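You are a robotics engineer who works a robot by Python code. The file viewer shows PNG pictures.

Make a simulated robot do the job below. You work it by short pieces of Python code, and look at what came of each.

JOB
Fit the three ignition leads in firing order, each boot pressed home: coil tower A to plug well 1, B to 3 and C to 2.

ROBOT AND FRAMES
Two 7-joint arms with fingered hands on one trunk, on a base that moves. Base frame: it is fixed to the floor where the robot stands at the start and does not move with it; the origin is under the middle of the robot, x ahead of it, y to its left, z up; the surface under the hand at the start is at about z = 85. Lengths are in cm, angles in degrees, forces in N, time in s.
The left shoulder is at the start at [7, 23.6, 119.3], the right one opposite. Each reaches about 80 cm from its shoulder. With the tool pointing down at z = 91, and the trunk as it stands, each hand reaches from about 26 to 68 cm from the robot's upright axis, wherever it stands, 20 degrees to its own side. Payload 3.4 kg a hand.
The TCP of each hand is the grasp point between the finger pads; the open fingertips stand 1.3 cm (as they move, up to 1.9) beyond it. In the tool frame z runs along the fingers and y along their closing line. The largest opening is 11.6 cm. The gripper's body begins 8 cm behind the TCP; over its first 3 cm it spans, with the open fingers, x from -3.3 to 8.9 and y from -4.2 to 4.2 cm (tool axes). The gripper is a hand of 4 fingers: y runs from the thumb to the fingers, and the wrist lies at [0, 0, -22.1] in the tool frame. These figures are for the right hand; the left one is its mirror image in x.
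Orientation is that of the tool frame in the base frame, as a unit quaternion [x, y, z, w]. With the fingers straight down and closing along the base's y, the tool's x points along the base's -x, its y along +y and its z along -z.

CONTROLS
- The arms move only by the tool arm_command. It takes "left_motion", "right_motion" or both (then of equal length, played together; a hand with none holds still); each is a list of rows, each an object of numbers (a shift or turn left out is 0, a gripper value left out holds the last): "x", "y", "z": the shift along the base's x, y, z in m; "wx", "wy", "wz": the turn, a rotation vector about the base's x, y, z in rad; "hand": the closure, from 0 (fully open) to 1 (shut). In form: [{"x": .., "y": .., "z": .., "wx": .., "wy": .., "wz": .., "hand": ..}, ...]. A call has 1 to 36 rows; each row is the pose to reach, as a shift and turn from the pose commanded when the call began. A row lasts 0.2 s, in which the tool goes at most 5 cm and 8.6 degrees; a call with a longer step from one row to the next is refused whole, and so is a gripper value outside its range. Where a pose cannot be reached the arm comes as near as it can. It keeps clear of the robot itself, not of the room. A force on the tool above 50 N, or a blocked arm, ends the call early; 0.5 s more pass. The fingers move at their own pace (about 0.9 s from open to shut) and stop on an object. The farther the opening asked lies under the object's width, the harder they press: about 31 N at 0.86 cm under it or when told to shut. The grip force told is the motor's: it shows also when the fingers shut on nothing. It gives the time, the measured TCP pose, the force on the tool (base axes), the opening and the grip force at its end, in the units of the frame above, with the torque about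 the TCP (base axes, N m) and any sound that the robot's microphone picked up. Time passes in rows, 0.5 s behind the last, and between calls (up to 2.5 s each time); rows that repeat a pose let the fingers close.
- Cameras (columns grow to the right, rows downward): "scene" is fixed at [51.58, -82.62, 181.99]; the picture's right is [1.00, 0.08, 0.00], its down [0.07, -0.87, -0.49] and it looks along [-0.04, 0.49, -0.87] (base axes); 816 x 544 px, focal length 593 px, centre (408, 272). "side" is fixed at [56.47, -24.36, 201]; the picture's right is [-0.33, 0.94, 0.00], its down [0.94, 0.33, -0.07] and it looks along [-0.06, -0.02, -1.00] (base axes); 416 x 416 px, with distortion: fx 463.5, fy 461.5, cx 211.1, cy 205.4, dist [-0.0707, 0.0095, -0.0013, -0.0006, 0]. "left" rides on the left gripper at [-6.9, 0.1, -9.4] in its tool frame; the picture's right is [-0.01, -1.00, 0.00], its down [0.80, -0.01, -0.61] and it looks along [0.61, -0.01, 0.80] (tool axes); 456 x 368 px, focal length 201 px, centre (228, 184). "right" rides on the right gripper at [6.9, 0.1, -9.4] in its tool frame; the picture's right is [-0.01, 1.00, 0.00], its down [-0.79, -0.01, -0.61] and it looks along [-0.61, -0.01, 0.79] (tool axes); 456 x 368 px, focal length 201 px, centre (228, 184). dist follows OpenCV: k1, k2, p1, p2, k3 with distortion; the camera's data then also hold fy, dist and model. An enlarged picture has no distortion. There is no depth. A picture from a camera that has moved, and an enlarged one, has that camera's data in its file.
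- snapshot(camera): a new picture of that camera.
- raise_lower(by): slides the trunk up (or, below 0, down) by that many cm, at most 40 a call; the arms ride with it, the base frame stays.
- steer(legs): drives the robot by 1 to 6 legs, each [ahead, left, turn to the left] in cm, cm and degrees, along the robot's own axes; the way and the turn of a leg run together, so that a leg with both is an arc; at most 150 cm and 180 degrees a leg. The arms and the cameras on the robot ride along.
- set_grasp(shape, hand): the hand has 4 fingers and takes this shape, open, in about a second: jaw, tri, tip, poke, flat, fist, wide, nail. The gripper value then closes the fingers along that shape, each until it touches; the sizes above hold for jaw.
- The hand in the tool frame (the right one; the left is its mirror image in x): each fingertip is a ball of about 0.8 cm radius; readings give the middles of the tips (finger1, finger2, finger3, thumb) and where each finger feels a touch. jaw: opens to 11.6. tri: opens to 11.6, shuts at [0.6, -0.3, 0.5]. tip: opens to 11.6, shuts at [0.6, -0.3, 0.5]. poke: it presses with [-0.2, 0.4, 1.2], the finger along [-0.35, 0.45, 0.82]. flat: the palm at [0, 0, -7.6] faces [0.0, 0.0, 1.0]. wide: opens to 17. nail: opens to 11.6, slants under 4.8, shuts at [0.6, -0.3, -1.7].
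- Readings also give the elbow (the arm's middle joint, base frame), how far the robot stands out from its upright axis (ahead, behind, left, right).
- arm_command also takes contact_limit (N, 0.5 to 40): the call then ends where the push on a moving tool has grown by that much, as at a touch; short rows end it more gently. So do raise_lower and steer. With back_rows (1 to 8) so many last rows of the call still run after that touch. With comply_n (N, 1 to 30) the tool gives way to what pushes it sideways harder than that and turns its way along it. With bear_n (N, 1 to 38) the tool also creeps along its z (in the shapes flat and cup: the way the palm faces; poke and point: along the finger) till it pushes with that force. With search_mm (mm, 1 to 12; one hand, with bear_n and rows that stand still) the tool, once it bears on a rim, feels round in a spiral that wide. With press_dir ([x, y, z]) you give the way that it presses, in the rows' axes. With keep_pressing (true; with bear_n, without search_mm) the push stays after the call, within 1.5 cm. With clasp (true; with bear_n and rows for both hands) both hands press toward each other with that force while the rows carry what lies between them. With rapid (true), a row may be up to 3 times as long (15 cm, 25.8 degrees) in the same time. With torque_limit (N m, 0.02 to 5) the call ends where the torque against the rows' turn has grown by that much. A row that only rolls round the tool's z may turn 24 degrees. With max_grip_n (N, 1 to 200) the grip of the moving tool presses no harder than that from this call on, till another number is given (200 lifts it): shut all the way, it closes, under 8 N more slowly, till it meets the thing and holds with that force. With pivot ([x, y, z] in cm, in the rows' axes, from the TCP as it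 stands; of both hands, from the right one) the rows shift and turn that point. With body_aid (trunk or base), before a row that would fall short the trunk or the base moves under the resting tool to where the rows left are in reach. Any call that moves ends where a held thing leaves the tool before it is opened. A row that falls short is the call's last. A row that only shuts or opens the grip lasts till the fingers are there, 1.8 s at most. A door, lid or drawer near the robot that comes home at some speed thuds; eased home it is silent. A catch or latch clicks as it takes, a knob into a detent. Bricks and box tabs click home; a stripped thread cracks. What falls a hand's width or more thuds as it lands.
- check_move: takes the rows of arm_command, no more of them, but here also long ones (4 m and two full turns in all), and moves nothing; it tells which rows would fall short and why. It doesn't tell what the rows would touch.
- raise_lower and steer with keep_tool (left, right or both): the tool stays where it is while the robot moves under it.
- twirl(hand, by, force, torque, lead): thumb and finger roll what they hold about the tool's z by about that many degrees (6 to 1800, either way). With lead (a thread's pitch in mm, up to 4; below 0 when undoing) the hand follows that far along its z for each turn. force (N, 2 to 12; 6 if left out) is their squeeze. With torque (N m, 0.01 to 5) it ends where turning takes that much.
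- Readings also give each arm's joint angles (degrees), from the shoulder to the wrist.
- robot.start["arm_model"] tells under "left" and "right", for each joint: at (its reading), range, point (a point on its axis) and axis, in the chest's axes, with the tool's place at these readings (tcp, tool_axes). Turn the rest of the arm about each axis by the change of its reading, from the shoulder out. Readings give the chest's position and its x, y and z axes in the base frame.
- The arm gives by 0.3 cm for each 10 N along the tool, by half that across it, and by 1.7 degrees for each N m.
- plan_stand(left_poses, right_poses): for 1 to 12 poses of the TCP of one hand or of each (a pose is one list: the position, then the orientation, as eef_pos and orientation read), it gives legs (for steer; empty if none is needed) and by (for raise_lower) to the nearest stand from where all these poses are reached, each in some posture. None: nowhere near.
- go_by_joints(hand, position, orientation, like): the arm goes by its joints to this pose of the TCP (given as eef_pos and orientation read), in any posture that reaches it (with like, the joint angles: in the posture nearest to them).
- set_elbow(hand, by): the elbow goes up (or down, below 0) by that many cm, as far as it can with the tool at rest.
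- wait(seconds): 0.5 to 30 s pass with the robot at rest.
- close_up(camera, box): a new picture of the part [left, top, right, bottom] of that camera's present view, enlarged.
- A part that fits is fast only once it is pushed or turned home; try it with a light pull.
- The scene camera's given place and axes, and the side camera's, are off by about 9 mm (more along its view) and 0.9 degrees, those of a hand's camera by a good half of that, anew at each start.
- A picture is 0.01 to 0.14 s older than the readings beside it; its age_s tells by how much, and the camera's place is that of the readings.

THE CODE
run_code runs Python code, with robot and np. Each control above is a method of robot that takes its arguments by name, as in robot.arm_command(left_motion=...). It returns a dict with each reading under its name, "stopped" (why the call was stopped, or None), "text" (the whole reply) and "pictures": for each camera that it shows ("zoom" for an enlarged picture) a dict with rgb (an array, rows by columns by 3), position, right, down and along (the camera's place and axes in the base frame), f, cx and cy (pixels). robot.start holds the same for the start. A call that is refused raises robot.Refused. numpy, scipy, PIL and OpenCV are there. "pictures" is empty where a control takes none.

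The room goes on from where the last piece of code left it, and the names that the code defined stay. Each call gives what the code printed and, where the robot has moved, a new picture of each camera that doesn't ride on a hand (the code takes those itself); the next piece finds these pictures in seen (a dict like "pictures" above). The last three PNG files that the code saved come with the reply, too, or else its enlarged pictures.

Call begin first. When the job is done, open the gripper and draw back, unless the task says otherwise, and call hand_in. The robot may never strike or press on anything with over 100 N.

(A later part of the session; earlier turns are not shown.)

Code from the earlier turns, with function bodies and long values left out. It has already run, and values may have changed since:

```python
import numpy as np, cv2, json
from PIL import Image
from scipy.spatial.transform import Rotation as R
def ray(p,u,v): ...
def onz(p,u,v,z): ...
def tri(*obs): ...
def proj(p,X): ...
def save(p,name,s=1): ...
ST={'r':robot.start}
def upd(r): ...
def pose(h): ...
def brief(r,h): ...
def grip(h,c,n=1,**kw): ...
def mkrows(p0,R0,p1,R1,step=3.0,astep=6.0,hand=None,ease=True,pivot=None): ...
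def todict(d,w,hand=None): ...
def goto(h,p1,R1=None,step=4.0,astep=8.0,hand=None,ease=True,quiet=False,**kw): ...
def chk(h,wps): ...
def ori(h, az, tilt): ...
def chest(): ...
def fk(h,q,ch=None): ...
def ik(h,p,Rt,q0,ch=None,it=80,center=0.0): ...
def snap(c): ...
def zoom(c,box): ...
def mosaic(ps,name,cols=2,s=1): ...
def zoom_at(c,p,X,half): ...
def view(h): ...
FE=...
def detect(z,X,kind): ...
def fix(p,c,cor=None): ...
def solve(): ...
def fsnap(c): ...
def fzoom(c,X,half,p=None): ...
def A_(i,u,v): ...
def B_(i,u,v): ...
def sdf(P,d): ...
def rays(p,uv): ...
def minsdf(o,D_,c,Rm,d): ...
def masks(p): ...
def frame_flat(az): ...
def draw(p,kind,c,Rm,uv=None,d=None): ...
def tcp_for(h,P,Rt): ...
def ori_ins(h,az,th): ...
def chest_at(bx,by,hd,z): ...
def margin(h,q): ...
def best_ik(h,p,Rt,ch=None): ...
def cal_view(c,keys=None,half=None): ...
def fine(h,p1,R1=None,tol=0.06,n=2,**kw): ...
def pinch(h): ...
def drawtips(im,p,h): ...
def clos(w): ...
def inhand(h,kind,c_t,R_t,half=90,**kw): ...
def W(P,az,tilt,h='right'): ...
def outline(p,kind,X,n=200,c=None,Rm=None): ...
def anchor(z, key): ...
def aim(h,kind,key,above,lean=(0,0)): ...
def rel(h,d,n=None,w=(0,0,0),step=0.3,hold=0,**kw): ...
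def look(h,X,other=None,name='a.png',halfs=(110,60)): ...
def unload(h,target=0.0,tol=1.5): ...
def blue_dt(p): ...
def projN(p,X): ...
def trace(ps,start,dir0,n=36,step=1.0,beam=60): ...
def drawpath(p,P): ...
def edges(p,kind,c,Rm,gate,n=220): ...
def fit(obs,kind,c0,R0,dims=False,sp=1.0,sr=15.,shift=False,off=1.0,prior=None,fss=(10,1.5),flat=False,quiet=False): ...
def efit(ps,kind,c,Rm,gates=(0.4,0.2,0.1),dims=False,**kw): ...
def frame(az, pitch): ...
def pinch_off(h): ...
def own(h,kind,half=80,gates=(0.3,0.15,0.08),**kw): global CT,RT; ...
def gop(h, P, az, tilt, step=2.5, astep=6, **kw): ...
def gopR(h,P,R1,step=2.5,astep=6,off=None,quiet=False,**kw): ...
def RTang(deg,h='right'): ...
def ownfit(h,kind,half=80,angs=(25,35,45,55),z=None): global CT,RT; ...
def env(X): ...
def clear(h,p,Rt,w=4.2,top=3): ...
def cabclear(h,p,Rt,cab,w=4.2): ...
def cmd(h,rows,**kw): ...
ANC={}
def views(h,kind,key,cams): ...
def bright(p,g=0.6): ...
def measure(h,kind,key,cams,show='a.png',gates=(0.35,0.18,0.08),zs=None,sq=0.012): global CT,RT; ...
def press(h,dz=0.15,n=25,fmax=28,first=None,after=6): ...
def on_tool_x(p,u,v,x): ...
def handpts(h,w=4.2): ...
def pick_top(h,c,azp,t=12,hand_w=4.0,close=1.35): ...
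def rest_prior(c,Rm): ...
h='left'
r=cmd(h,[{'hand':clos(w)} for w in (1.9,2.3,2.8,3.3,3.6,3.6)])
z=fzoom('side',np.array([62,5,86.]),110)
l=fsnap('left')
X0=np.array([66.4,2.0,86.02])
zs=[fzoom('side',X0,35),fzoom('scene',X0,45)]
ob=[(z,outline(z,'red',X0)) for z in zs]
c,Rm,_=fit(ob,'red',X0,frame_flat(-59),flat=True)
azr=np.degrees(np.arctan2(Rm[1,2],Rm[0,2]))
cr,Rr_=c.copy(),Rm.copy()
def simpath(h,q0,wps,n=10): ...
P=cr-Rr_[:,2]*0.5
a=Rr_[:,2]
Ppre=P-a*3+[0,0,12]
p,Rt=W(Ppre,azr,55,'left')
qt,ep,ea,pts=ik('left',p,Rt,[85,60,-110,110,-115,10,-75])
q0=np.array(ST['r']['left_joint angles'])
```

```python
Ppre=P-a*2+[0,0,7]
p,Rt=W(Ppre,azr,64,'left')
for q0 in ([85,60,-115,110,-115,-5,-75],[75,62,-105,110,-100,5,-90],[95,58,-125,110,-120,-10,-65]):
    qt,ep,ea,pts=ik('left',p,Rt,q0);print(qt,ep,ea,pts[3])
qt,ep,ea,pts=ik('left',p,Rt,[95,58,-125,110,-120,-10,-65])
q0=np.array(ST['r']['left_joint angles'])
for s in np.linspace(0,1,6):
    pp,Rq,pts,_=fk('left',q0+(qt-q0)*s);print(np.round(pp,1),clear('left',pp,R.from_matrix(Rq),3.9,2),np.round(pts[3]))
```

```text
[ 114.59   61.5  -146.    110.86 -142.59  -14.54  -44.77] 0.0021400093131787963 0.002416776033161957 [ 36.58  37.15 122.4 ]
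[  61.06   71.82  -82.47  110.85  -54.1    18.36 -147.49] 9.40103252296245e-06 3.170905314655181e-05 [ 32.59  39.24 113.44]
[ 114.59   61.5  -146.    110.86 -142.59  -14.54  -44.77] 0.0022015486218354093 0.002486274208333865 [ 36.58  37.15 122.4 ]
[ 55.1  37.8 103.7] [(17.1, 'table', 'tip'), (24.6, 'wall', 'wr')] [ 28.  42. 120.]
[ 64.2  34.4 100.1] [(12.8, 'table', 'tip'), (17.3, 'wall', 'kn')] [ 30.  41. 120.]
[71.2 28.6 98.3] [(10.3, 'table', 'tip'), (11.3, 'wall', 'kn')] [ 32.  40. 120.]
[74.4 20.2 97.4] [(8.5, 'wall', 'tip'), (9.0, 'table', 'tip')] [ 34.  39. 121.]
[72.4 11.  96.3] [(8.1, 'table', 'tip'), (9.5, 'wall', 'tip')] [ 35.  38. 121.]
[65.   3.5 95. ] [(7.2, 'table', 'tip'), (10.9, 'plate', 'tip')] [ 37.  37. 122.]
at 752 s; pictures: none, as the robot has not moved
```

```python
def ikfix(h,p,Rt,q0,j,ch=None,it=100):
    q=np.array(q0,float);Rm_=Rt.as_matrix();idx=[i for i in range(7) if i!=j]
    for k in range(it):
        pp,Rr,pts,axs=fk(h,q,ch)
        e=np.r_[(np.array(p)-pp)/30,R.from_matrix(Rm_@Rr.T).as_rotvec()]
        J=np.c_[np.cross(axs,pp-pts)/30,axs].T[:,idx]
        dq=J.T@np.linalg.solve(J@J.T+1e-4*np.eye(6),e);dq*=min(1,0.2/(np.abs(dq).max()+1e-9));q[idx]+=np.degrees(dq)
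        if np.linalg.norm(e)<1e-4:break
    return q,np.linalg.norm(e),pts
for nm,PP,tl in (('pre',Ppre,64),('pick',P,64),('pick60',P,60)):
    p,Rt=W(PP,azr,tl,'left');q=np.array([55,70,-70,110,-60,25,-130.])
    for j3 in (-60,-70,-80,-90,-100,-110):
        q[2]=j3;q,e,pts=ikfix('left',p,Rt,q,2);print(nm,np.round(q),round(e,3),np.round(pts[3]))
print(ST['r']['text'])
```

```text
pre [  42.   70.  -60.  111.  -67.   24. -139.] 0.0 [ 31.  39. 111.]
pre [  50.   71.  -70.  111.  -62.   21. -142.] 0.0 [ 32.  39. 112.]
pre [  59.   72.  -80.  111.  -56.   19. -146.] 0.0 [ 32.  39. 113.]
pre [  68.   72.  -90.  111.  -49.   17. -151.] 0.0 [ 33.  39. 114.]
pre [  76.   72. -100.  111.  -41.   15. -158.] 0.0 [ 33.  39. 115.]
pre [  85.   71. -110.  111.  -30.   14. -167.] 0.0 [ 34.  39. 117.]
pick [  35.   60.  -60.  101.  -66.   22. -150.] 0.0 [ 33.  36. 106.]
pick [  43.   62.  -70.  101.  -57.   18. -155.] 0.0 [ 34.  37. 108.]
pick [  51.   63.  -80.  101.  -46.   15. -163.] 0.0 [ 34.  37. 109.]
pick [  59.   63.  -90.  101.  -33.   13. -173.] 0.0 [ 35.  37. 111.]
pick [  67.   63. -100.  101.  -16.   12. -188.] 0.0 [ 36.  37. 112.]
pick [  75.   61. -110.  101.    5.   11. -206.] 0.0 [ 37.  37. 114.]
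pick60 [  37.   59.  -60.  102.  -78.   25. -137.] 0.0 [ 33.  36. 107.]
pick60 [  45.   61.  -70.  102.  -72.   21. -139.] 0.0 [ 34.  37. 108.]
pick60 [  53.   62.  -80.  102.  -65.   18. -143.] 0.0 [ 35.  37. 110.]
pick60 [  61.   62.  -90.  102.  -56.   15. -149.] 0.0 [ 36.  37. 111.]
pick60 [  69.   62. -100.  102.  -43.   12. -159.] 0.0 [ 37.  37. 113.]
pick60 [  77.   61. -110.  102.  -24.   10. -175.] 0.0 [ 37.  36. 114.]
time: 751.8
left_eef_pos: [55.18, 37.67, 103.77]
left_orientation: [0.826, -0.557, -0.073, -0.049]
left_force: [-0.1, 0.7, -0.3]
left_ft_torque: [0.02, 0.02, -0.01]
left_width: 3.93
left_finger_force: 0.0
left_shape: jaw
left_fingertips: [[-1.91, 2.84, 0.5], [1.95, 2.82, 0.47], [1.89, -2.78, 0.43], [-1.84, -2.78, 0.35]]
left_joint angles: [100.6, 85.6, -89.0, 101.0, -94.8, 107.7, 39.9]
left_elbow: [27.25, 41.92, 119.64]
right_eef_pos: [51.19, -53.98, 108.39]
right_orientation: [-0.675, 0.738, -0.001, 0.0]
right_force: [-0.4, -0.2, -0.1]
right_ft_torque: [-0.02, -0.02, -0.03]
right_width: 3.68
right_finger_force: 0.1
right_shape: jaw
right_fingertips: [[1.96, 2.58, 0.53], [-1.88, 2.55, 0.37], [-1.84, -2.63, 0.53], [1.88, -2.58, 0.47]]
right_joint angles: [78.2, 79.0, -55.3, 100.0, -88.3, 113.0, 21.7]
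right_elbow: [23.65, -59.2, 118.65]
left joints allow a turn about the tool's z of: [210.0, -130.0]
trunk travel left (down, up): [-69.3, 24.7]
robot x, y, heading: [12.0, -8.25, -3.8]
stands out: [48.2, 26.3, 56.3, 56.3]
chest position: [12.47, -8.39, 118.63]
chest axes: [[0.9976, -0.069, -0.0019], [0.069, 0.9976, 0.0], [0.0019, -0.0001, 1.0]]
at 752 s; pictures: none, as the robot has not moved
```

```python
p,Rt=W(Ppre+[0,0,2],azr,62,'left')
qt,e,pts=ikfix('left',p,Rt,[42,70,-62,111,-67,24,-139],2);print(qt,e)
q0=np.array(ST['r']['left_joint angles'])
for s in np.linspace(0,1,6):
    pp,Rq,pts,_=fk('left',q0+(qt-q0)*s);print(np.round(pp,1),clear('left',pp,R.from_matrix(Rq),3.9,2),np.round(pts[3]))
r=robot.go_by_joints(hand='left',position=[float(v) for v in p],orientation=[float(v) for v in Rt.as_quat()],like=[float(v) for v in qt]);upd(r);brief(r,'left');print(r['left_joint angles'])
z=fzoom('left',cr+Rr_[:,2]*1.5,70)
c,Rm,_=fit([(z,outline(z,'red',cr))],'red',cr,Rr_,flat=True);print(c,np.degrees(np.arctan2(Rm[1,2],Rm[0,2])))
mosaic([fsnap('left'),draw(z,'red',c,Rm,outline(z,'red',cr))],'a.png',2,2)
```

```text
[  47.08   70.84  -62.    112.84  -72.22   26.55 -130.22] 1.2997888282563864e-07
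[ 55.1  37.8 103.7] [(17.1, 'table', 'tip'), (24.6, 'wall', 'wr')] [ 28.  42. 120.]
[ 59.5  31.  100.1] [(13.6, 'table', 'tip'), (20.8, 'wall', 'kn')] [ 29.  41. 119.]
[62.4 23.1 97.4] [(10.2, 'table', 'tip'), (17.8, 'wall', 'cam')] [ 30.  41. 118.]
[63.9 15.3 95.9] [(7.9, 'table', 'tip'), (15.4, 'wall', 'cam')] [ 31.  40. 116.]
[64.6  8.4 95.9] [(7.6, 'table', 'tip'), (15.6, 'plate', 'tip')] [ 32.  40. 114.]
[65.1  3.4 97. ] [(9.2, 'table', 'tip'), (12.2, 'plate', 'tip')] [ 32.  39. 112.]
t=754.7 left pos [65.02  3.48 96.95] q [0.431, 0.741, -0.26, 0.445] F [0.3, 0.1, -1.4] T [0.02, -0.02, 0.01] w 3.96 gf 0.0 stop: None
[46.2, 71.1, -61.2, 113.1, -71.9, 26.6, -130.6]
  fit: med |e| 0.015 cm, inliers 0.97 
[66.22  1.61 86.02] -60.49053827236996
at 755 s; pictures: scene, side, a.png
```

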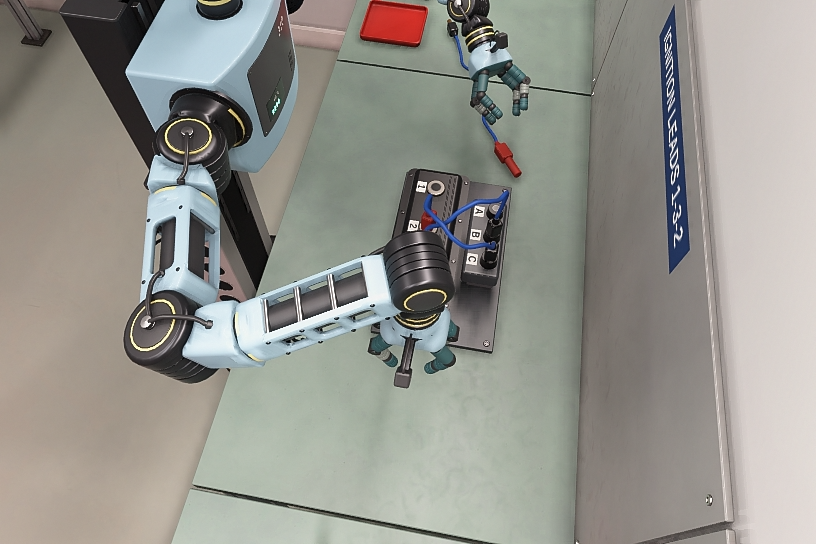

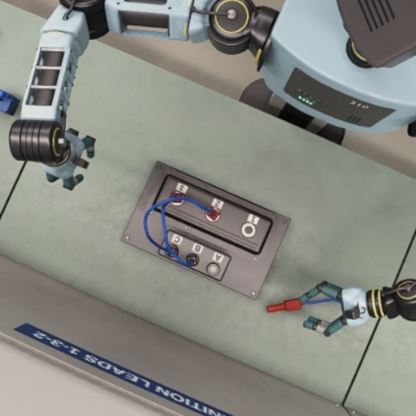

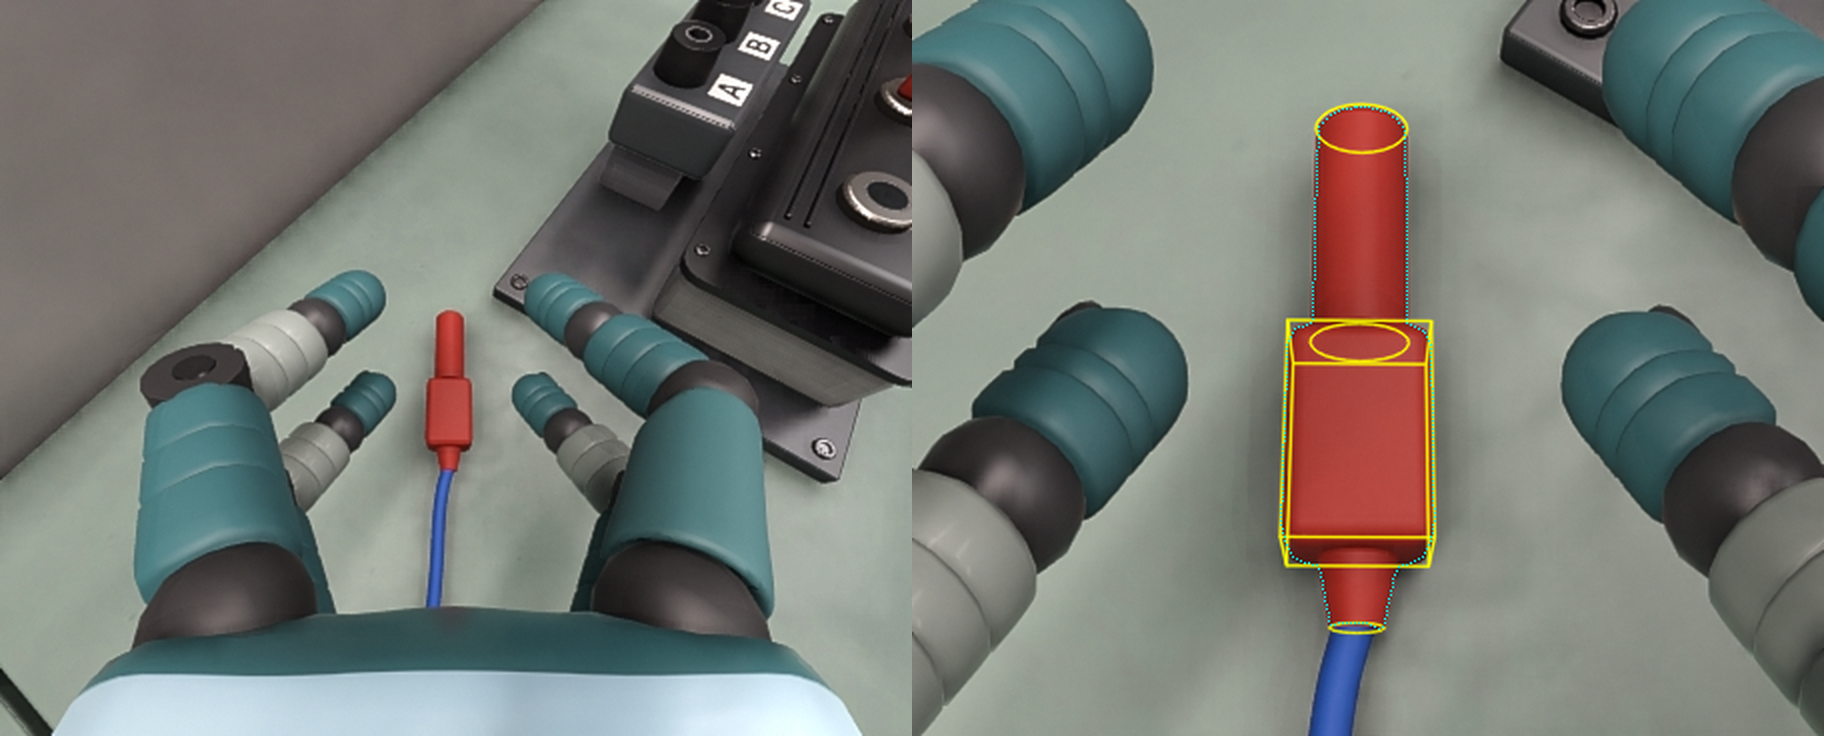

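```python
cr,Rr_=c.copy(),Rm.copy();azr=np.degrees(np.arctan2(Rm[1,2],Rm[0,2]))
P=cr-Rr_[:,2]*0.5;P[2]=86.1
gop(h,P+[0,0,1.8],azr,64,step=1.5)
z=fzoom('left',cr+Rr_[:,2]*1.5,80)
c,Rm,_=fit([(z,outline(z,'red',cr))],'red',cr,Rr_,flat=True);print(c,np.degrees(np.arctan2(Rm[1,2],Rm[0,2])))
cr,Rr_=c.copy(),Rm.copy();azr=np.degrees(np.arctan2(Rm[1,2],Rm[0,2]))
P=cr-Rr_[:,2]*0.5;P[2]=86.1
gop(h,P,azr,64,step=0.5,contact_limit=4)
z=fzoom('left',cr+Rr_[:,2]*1.5,90)
print(P,pinch(h)-P)
mosaic([fzoom('side',cr,35),draw(z,'red',c,Rm,outline(z,'red',cr))],'a.png',2,2)
```

```text
t=756.7 pinch [66.02  1.92 87.98] F [0.7, 0.6, -0.2] w 3.96 gf 0.0 aerr 0.3 [  38   61  -61  103  -68   22 -145] None 
  fit: med |e| 0.015 cm, inliers 0.97 
[66.21  1.67 86.02] -60.40740186254376
t=758.3 pinch [66.07  2.24 86.15] F [-0.5, -0.1, -0.2] w 3.96 gf 0.1 aerr 0.2 [  34   60  -59  100  -65   22 -150] None 
[65.96  2.11 86.1 ] [0.11 0.13 0.05]
at 758 s; pictures: scene, side, a.png
```

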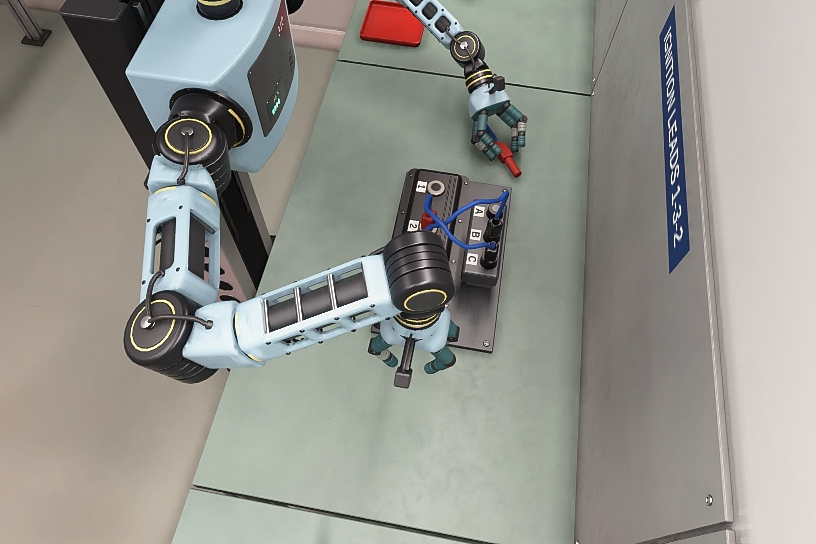

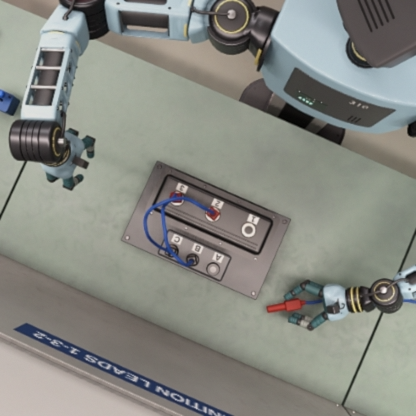

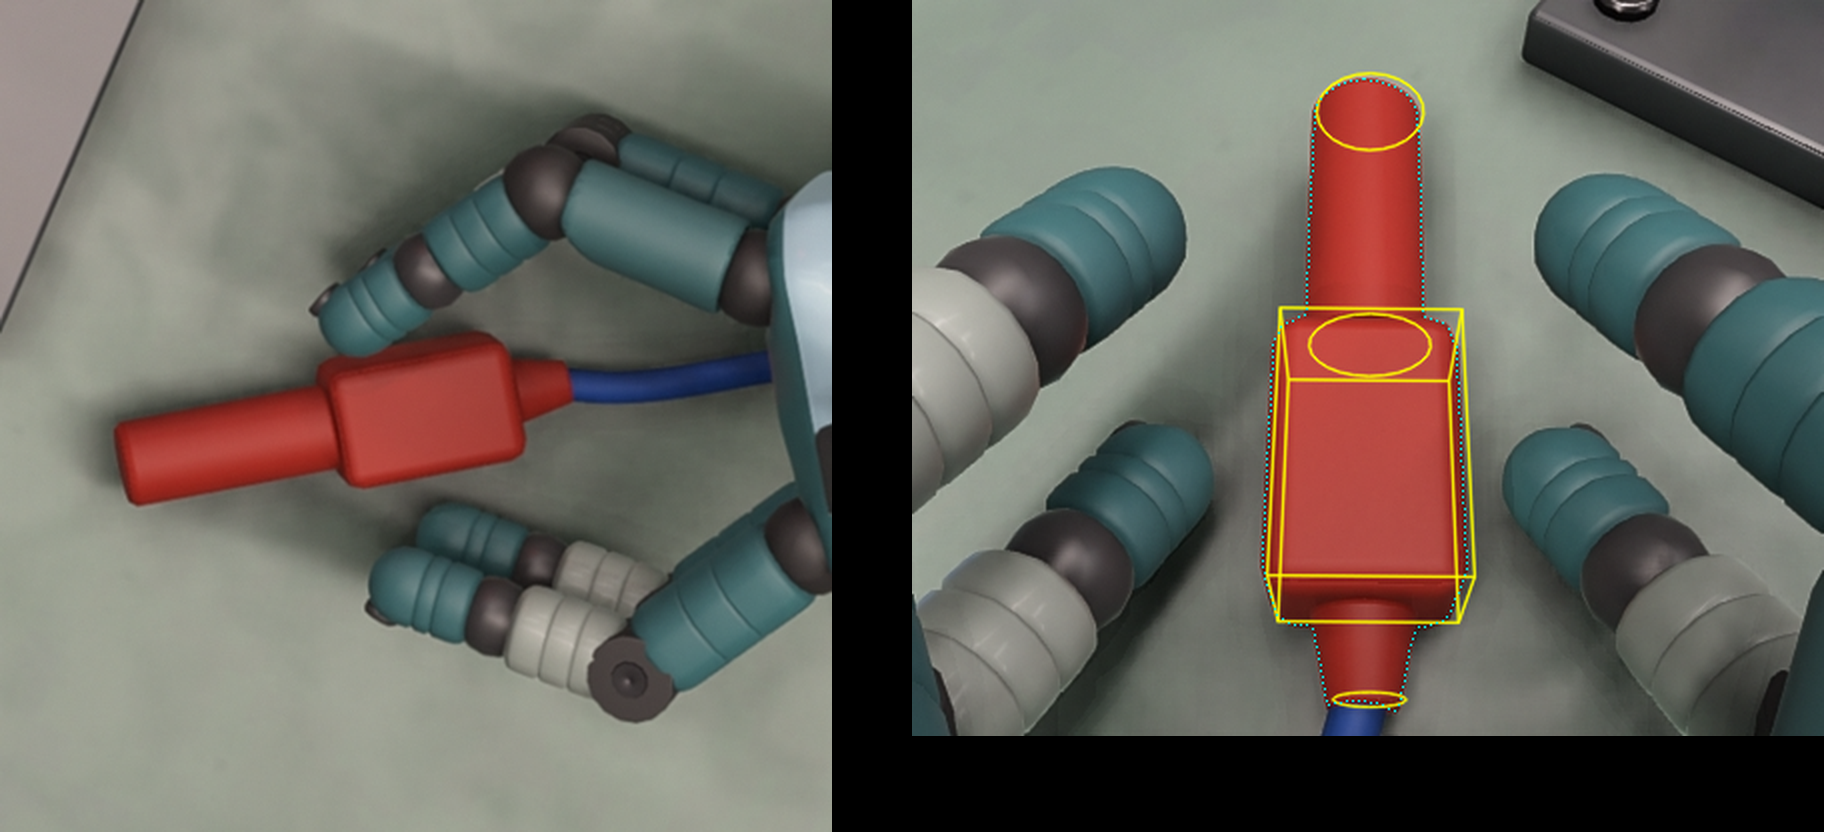

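```python
rel(h,[-0.10,-0.09,-0.04],n=2,hold=1)
r=cmd(h,[{'hand':clos(w)} for w in (3.3,2.8,2.5,2.2,1.8,1.4,1.05,1.05,1.05)]);brief(r,h);print(r.get('left_touch'),r['left_fingertips'])
z=fzoom('left',cr+Rr_[:,2]*1.5,90);zs_=fzoom('side',cr,35)
c,Rm,_=fit([(z,outline(z,'red',cr))],'red',cr,Rr_,flat=True)
pp,Rr=pose(h);CT=Rr.inv().apply(c-pp);RT=Rr.inv().as_matrix()@Rm;print(CT,RT[:,2],np.degrees(np.arccos(RT[2,2])))
mosaic([zs_,draw(z,'red',c,Rm,outline(z,'red',cr))],'a.png',2,2)
```

```text
t=759.0 left pos [66.2   1.64 87.76] q [0.426, 0.733, -0.266, 0.459] F [0.1, 0.0, 0.0] T [-0.02, 0.02, 0.02] w 3.96 gf 0.0 stop: None
t=771.0 left pos [66.19  1.64 87.76] q [0.426, 0.733, -0.266, 0.46] F [-0.7, 0.5, -0.3] T [0.01, 0.0, 0.0] w 2.17 gf 30.5 stop: None
[None, [1.92, 1.29, 0.4], [1.86, -1.28, 0.28], None] [[-1.95, 0.0, -0.35], [1.89, 1.85, 0.32], [1.91, -1.68, 0.37], [-1.94, -0.88, -0.03]]
  fit: med |e| 0.012 cm, inliers 0.93 
[ 1.67 -0.18  0.63] [-0.42  0.01  0.91] 24.61442799500557
at 771 s; pictures: scene, side, a.png
```

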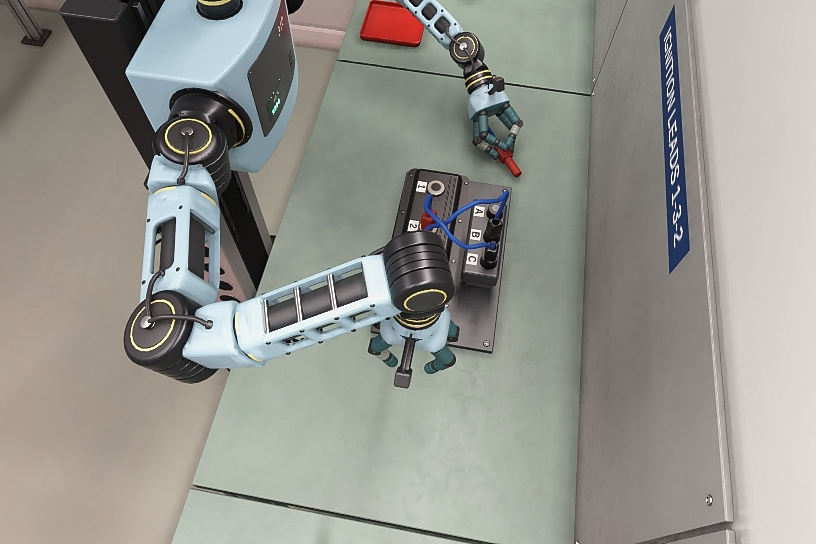

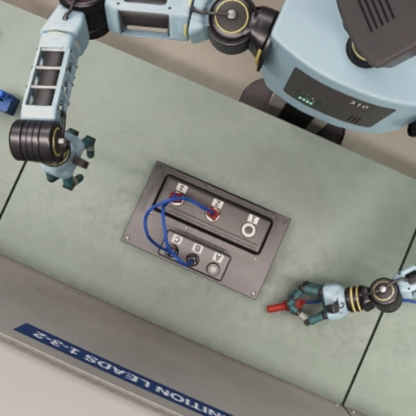

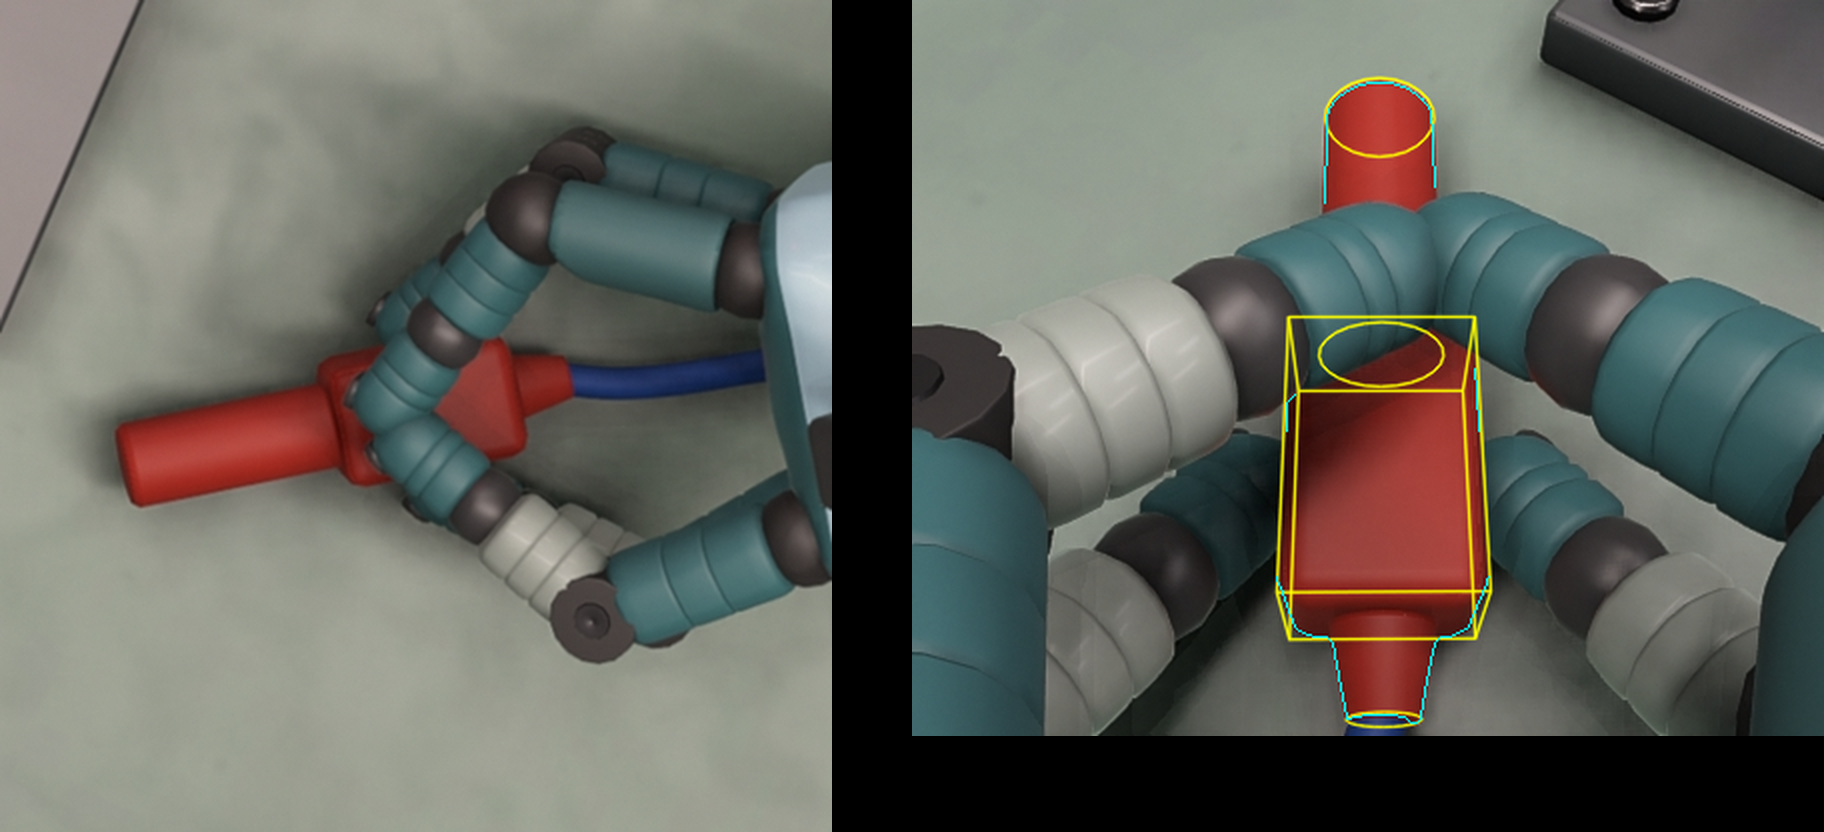

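```python
gop(h,P+[0,0,3],azr,62,step=0.8)
gop(h,np.array([63.5,2.5,97]),-48,35,step=1.5,astep=4)
print(ST['r']['left_elbow'])
mosaic([fsnap('left')],'a.png',1,2)
```

```text
t=775.2 pinch [66.03  2.07 89.17] F [1.1, 0.0, -0.5] w 2.17 gf 31.1 aerr 0.2 [  42   63  -63  105  -74   23 -136] None 
t=778.8 pinch [63.34  2.62 96.99] F [0.1, 0.6, -0.7] w 2.17 gf 31.1 aerr 0.5 [  66   59  -67  117 -107   63  -78] None 
[37.64, 35.55, 113.1]
at 779 s; pictures: scene, side, a.png
```

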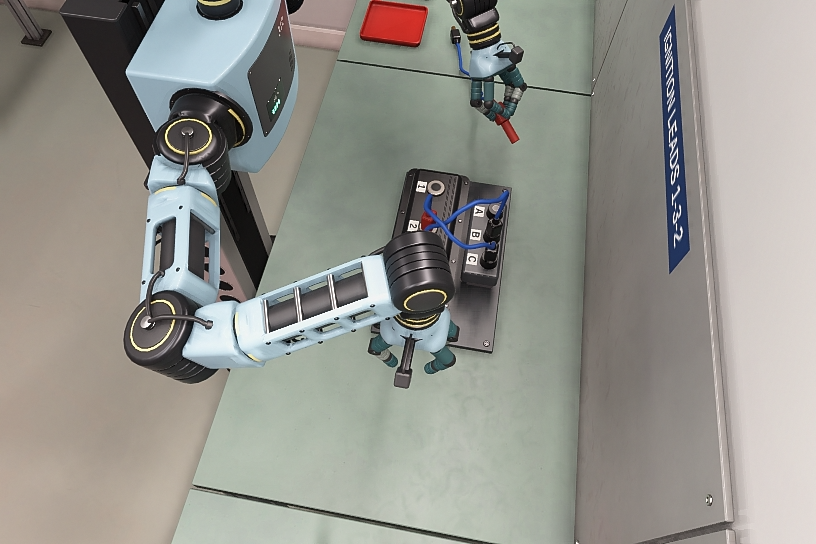

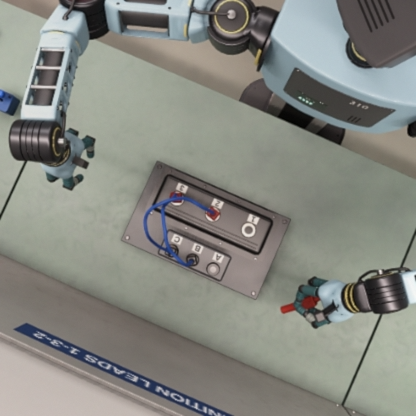

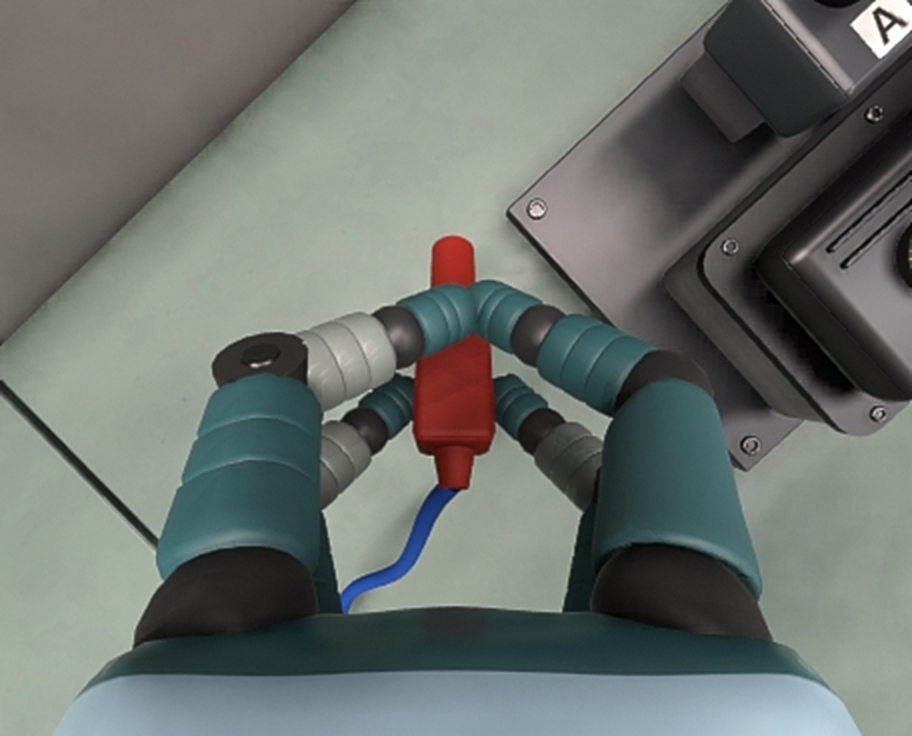

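```python
gop(h,np.array([58,1,103]),-20,0,step=1.5,astep=4)
gop(h,np.array([54,-4,104.5]),10,-26,step=1.5,astep=4)
print(ST['r']['left_elbow'],ST['r']['chest position'])
mosaic([fsnap('left'),fzoom('scene',np.array([54,5,98.]),110)],'a.png',2,1.2)
```

```text
t=784.9 pinch [ 58.13   0.99 103.05] F [0.2, 0.4, -0.7] w 2.17 gf 31.6 aerr 0.2 [ 88  35 -76  99 -90 103 -43] None 
t=788.5 pinch [ 53.85  -3.99 104.54] F [0.3, -0.6, 0.0] w 2.17 gf 31.1 aerr 0.2 [ 95  27 -87  81 -61 104 -17] None 
[47.21, 22.65, 120.89] [12.52, -8.4, 118.56]
at 789 s; pictures: scene, side, a.png
```

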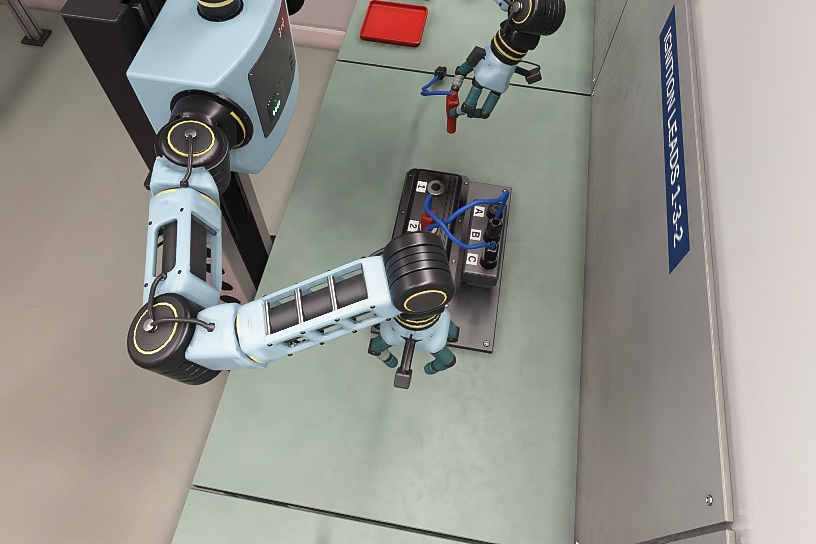

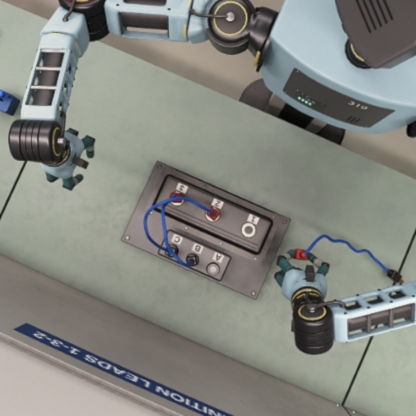

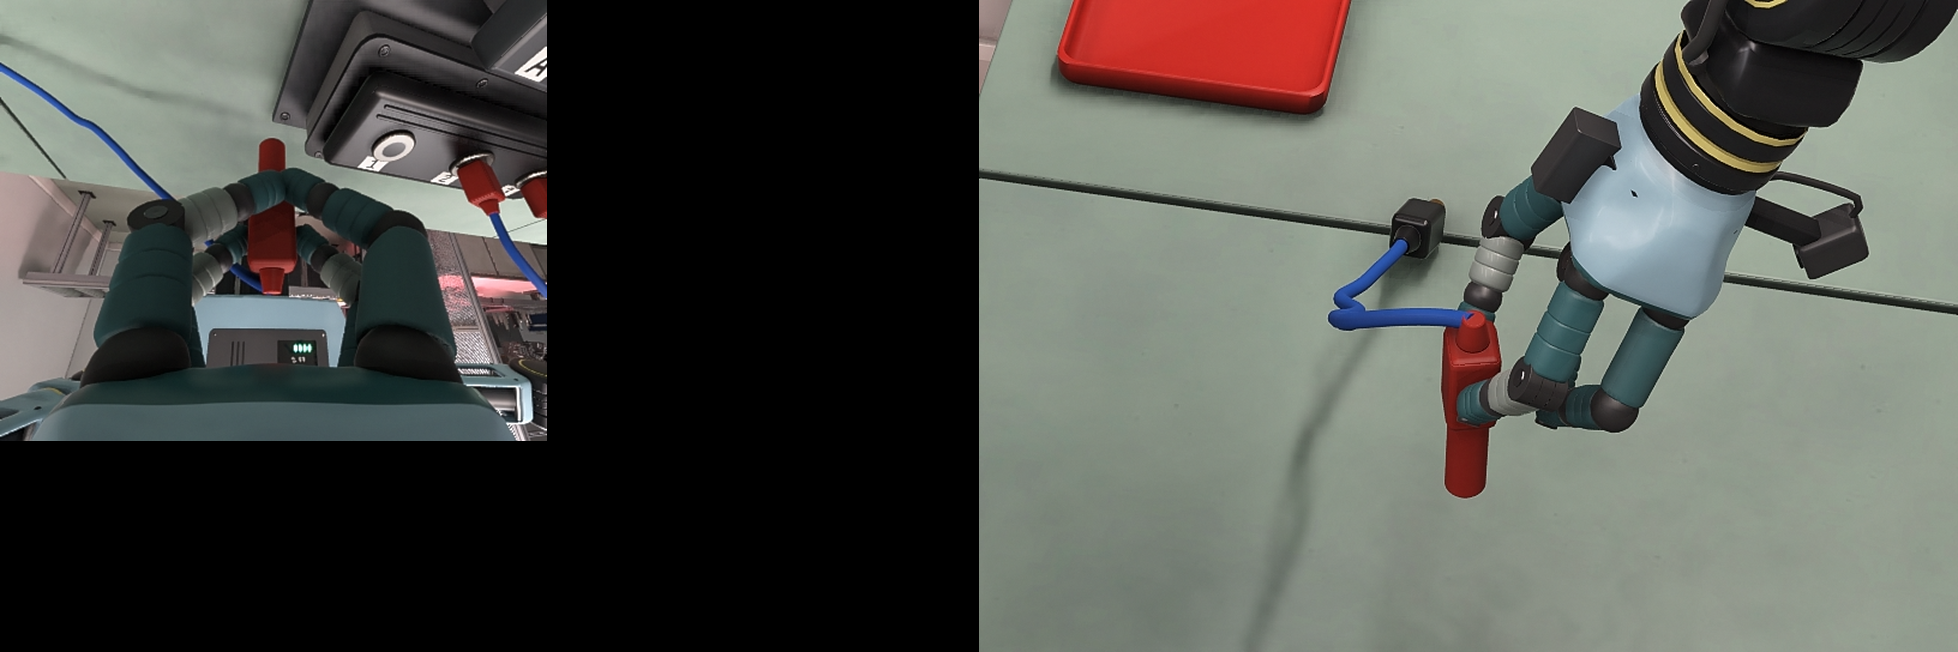

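```python
gop(h,FE['w1']+[0,0,9.3],12,-27,step=1.0,astep=4,contact_limit=4)
c,Rm,tip=measure(h,'red','w1',['left','scene'],gates=(0.9,0.3,0.1))
```

```text
t=796.4 pinch [ 52.47 -15.24 103.86] F [0.7, 0.0, 0.0] w 2.17 gf 31.3 aerr 0.3 [ 94   7 -87  68 -61 100 -10] None 
   left anchor [ 0.03 -0.04 -0.02]
   scene anchor [0. 0. 0.]
  fit: med |e| 0.015 cm, inliers 1.00 
  tip-hole [ 0.46 -0.06  2.6 ] axis [ 0.04  0.01 -1.  ] tilt 2.5 CT [ 1.8  -0.33  0.65] axis in tool [-0.49  0.01  0.87]
at 797 s; pictures: scene, side
```

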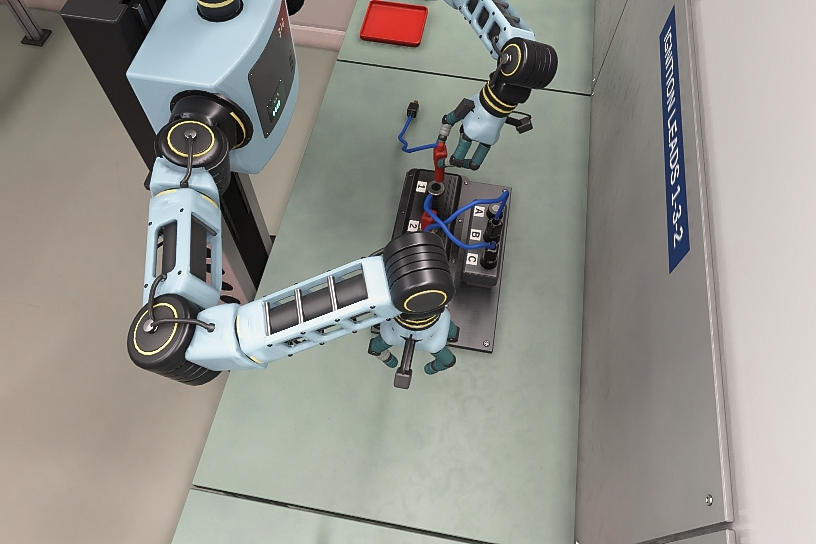

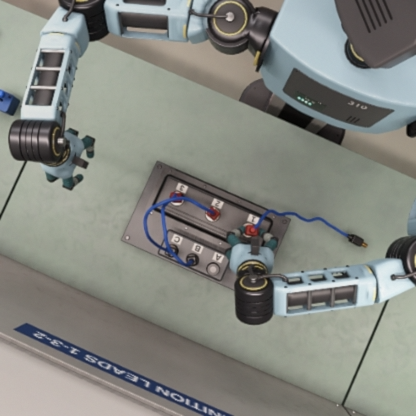

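View a.png

```text
The path a.png is not an absolute path, it should start with `/`. Maybe you meant /a.png?
```

```python
goto(h,*aim(h,'red','w1',0.7),step=1.0,astep=3)
c,Rm,tip=measure(h,'red','w1',['left','scene'],gates=(0.4,0.2,0.1),show='m1.png')
import os;print(os.getcwd())
```

```text
t=799.9 left pos [ 54.11 -14.88 101.31] q [-0.102, 0.962, -0.029, -0.251] F [0.6, -0.3, -0.2] T [-0.03, 0.0, -0.03] w 2.17 gf 31.3 stop: None
   err [ 0.02 -0.23 -0.09] 0.1 deg joints [91.4, 7.4, -87.8, 67.0, -60.9, 99.1, -11.4]
   left anchor None
   scene anchor None
  fit: med |e| 0.020 cm, inliers 0.96 
  tip-hole [-0.05 -0.11  0.57] axis [-0.  0. -1.] tilt 0.3 CT [ 1.79 -0.21  0.69] axis in tool [-0.49  0.01  0.87]
/workdir/runs/start0
at 800 s; pictures: scene, side
```

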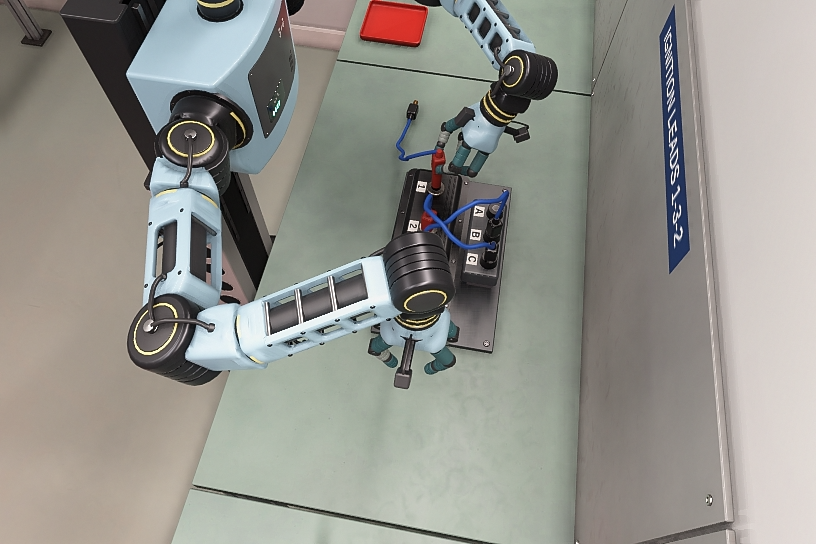

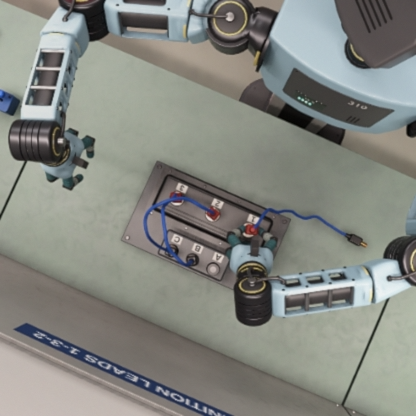

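```python
def look(h,kind,key,cams,name='a.png',half=None):
    pp,Rr=pose(h);c=pp+Rr.apply(CT);Rm=Rr.as_matrix()@RT;ims=[]
    for cn in cams:
        p=fsnap(cn);H,W_=p['rgb'].shape[:2]
        z=fzoom(cn,FE[key]+[0,0,1.5],(half or {}).get(cn,W_/12 if cn in('scene','side') else 50),p)
        if (cn,key) in ANC: z=dict(z);z['position']=z['position']+ANC[cn,key]
        im=np.array(bright(z)['rgb'] if isinstance(bright(z),dict) else bright(z)).astype(np.uint8).copy()
        Q=projN(z,np.array([FE[key]-[0,0,0.1],FE[key]+[0,0,6]]))[0];cv2.line(im,tuple(Q[0].astype(int)),tuple(Q[1].astype(int)),(255,0,255),1)
        im=Image.fromarray(im);s=720/im.height;im=im.resize((int(im.width*s),720),Image.LANCZOS)
        if im.width>900:im=im.crop(((im.width-900)//2,0,(im.width+900)//2,720))
        ims.append(np.array(im))
    mosaic(ims,name,len(ims),1 if len(ims)<3 else 0.72)
look(h,'red','w1',['left','scene'])
```

```text
at 803 s; pictures: a.png
```

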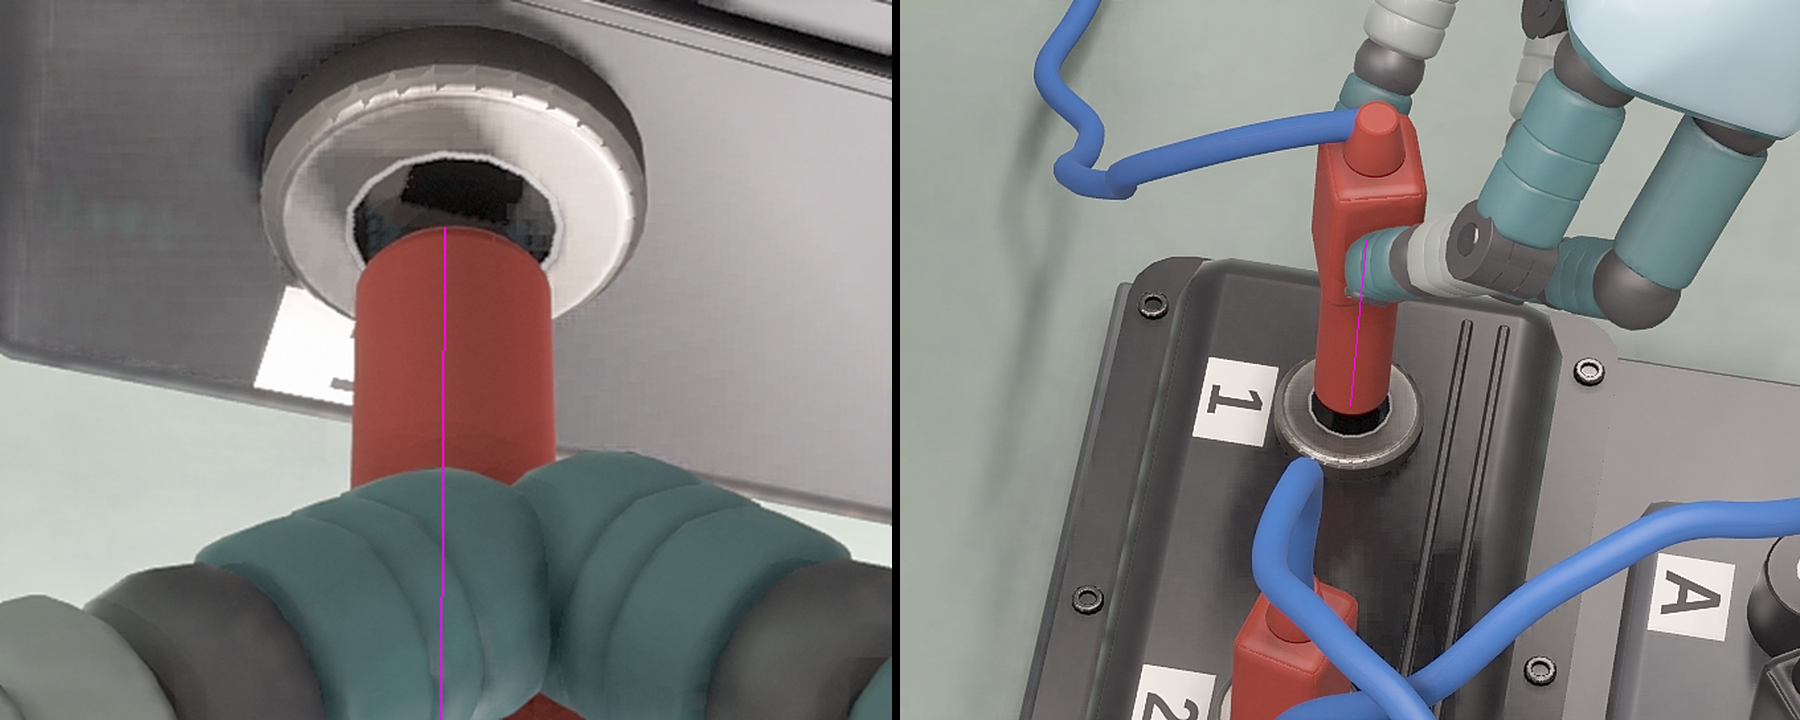

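```python
rel(h,[0,0,-2],step=0.2,hold=3,contact_limit=4)
print(pinch(h))
look(h,'red','w1',['left','scene'])
```

```text
t=807.5 left pos [ 53.98 -14.93  99.25] q [-0.102, 0.962, -0.029, -0.251] F [0.2, -0.8, -1.0] T [0.01, 0.01, 0.03] w 2.17 gf 30.9 stop: None
      left_mean force: [0.19, -0.01, -0.51]
[ 52.17 -15.37  99.81]
at 808 s; pictures: scene, side, a.png
```

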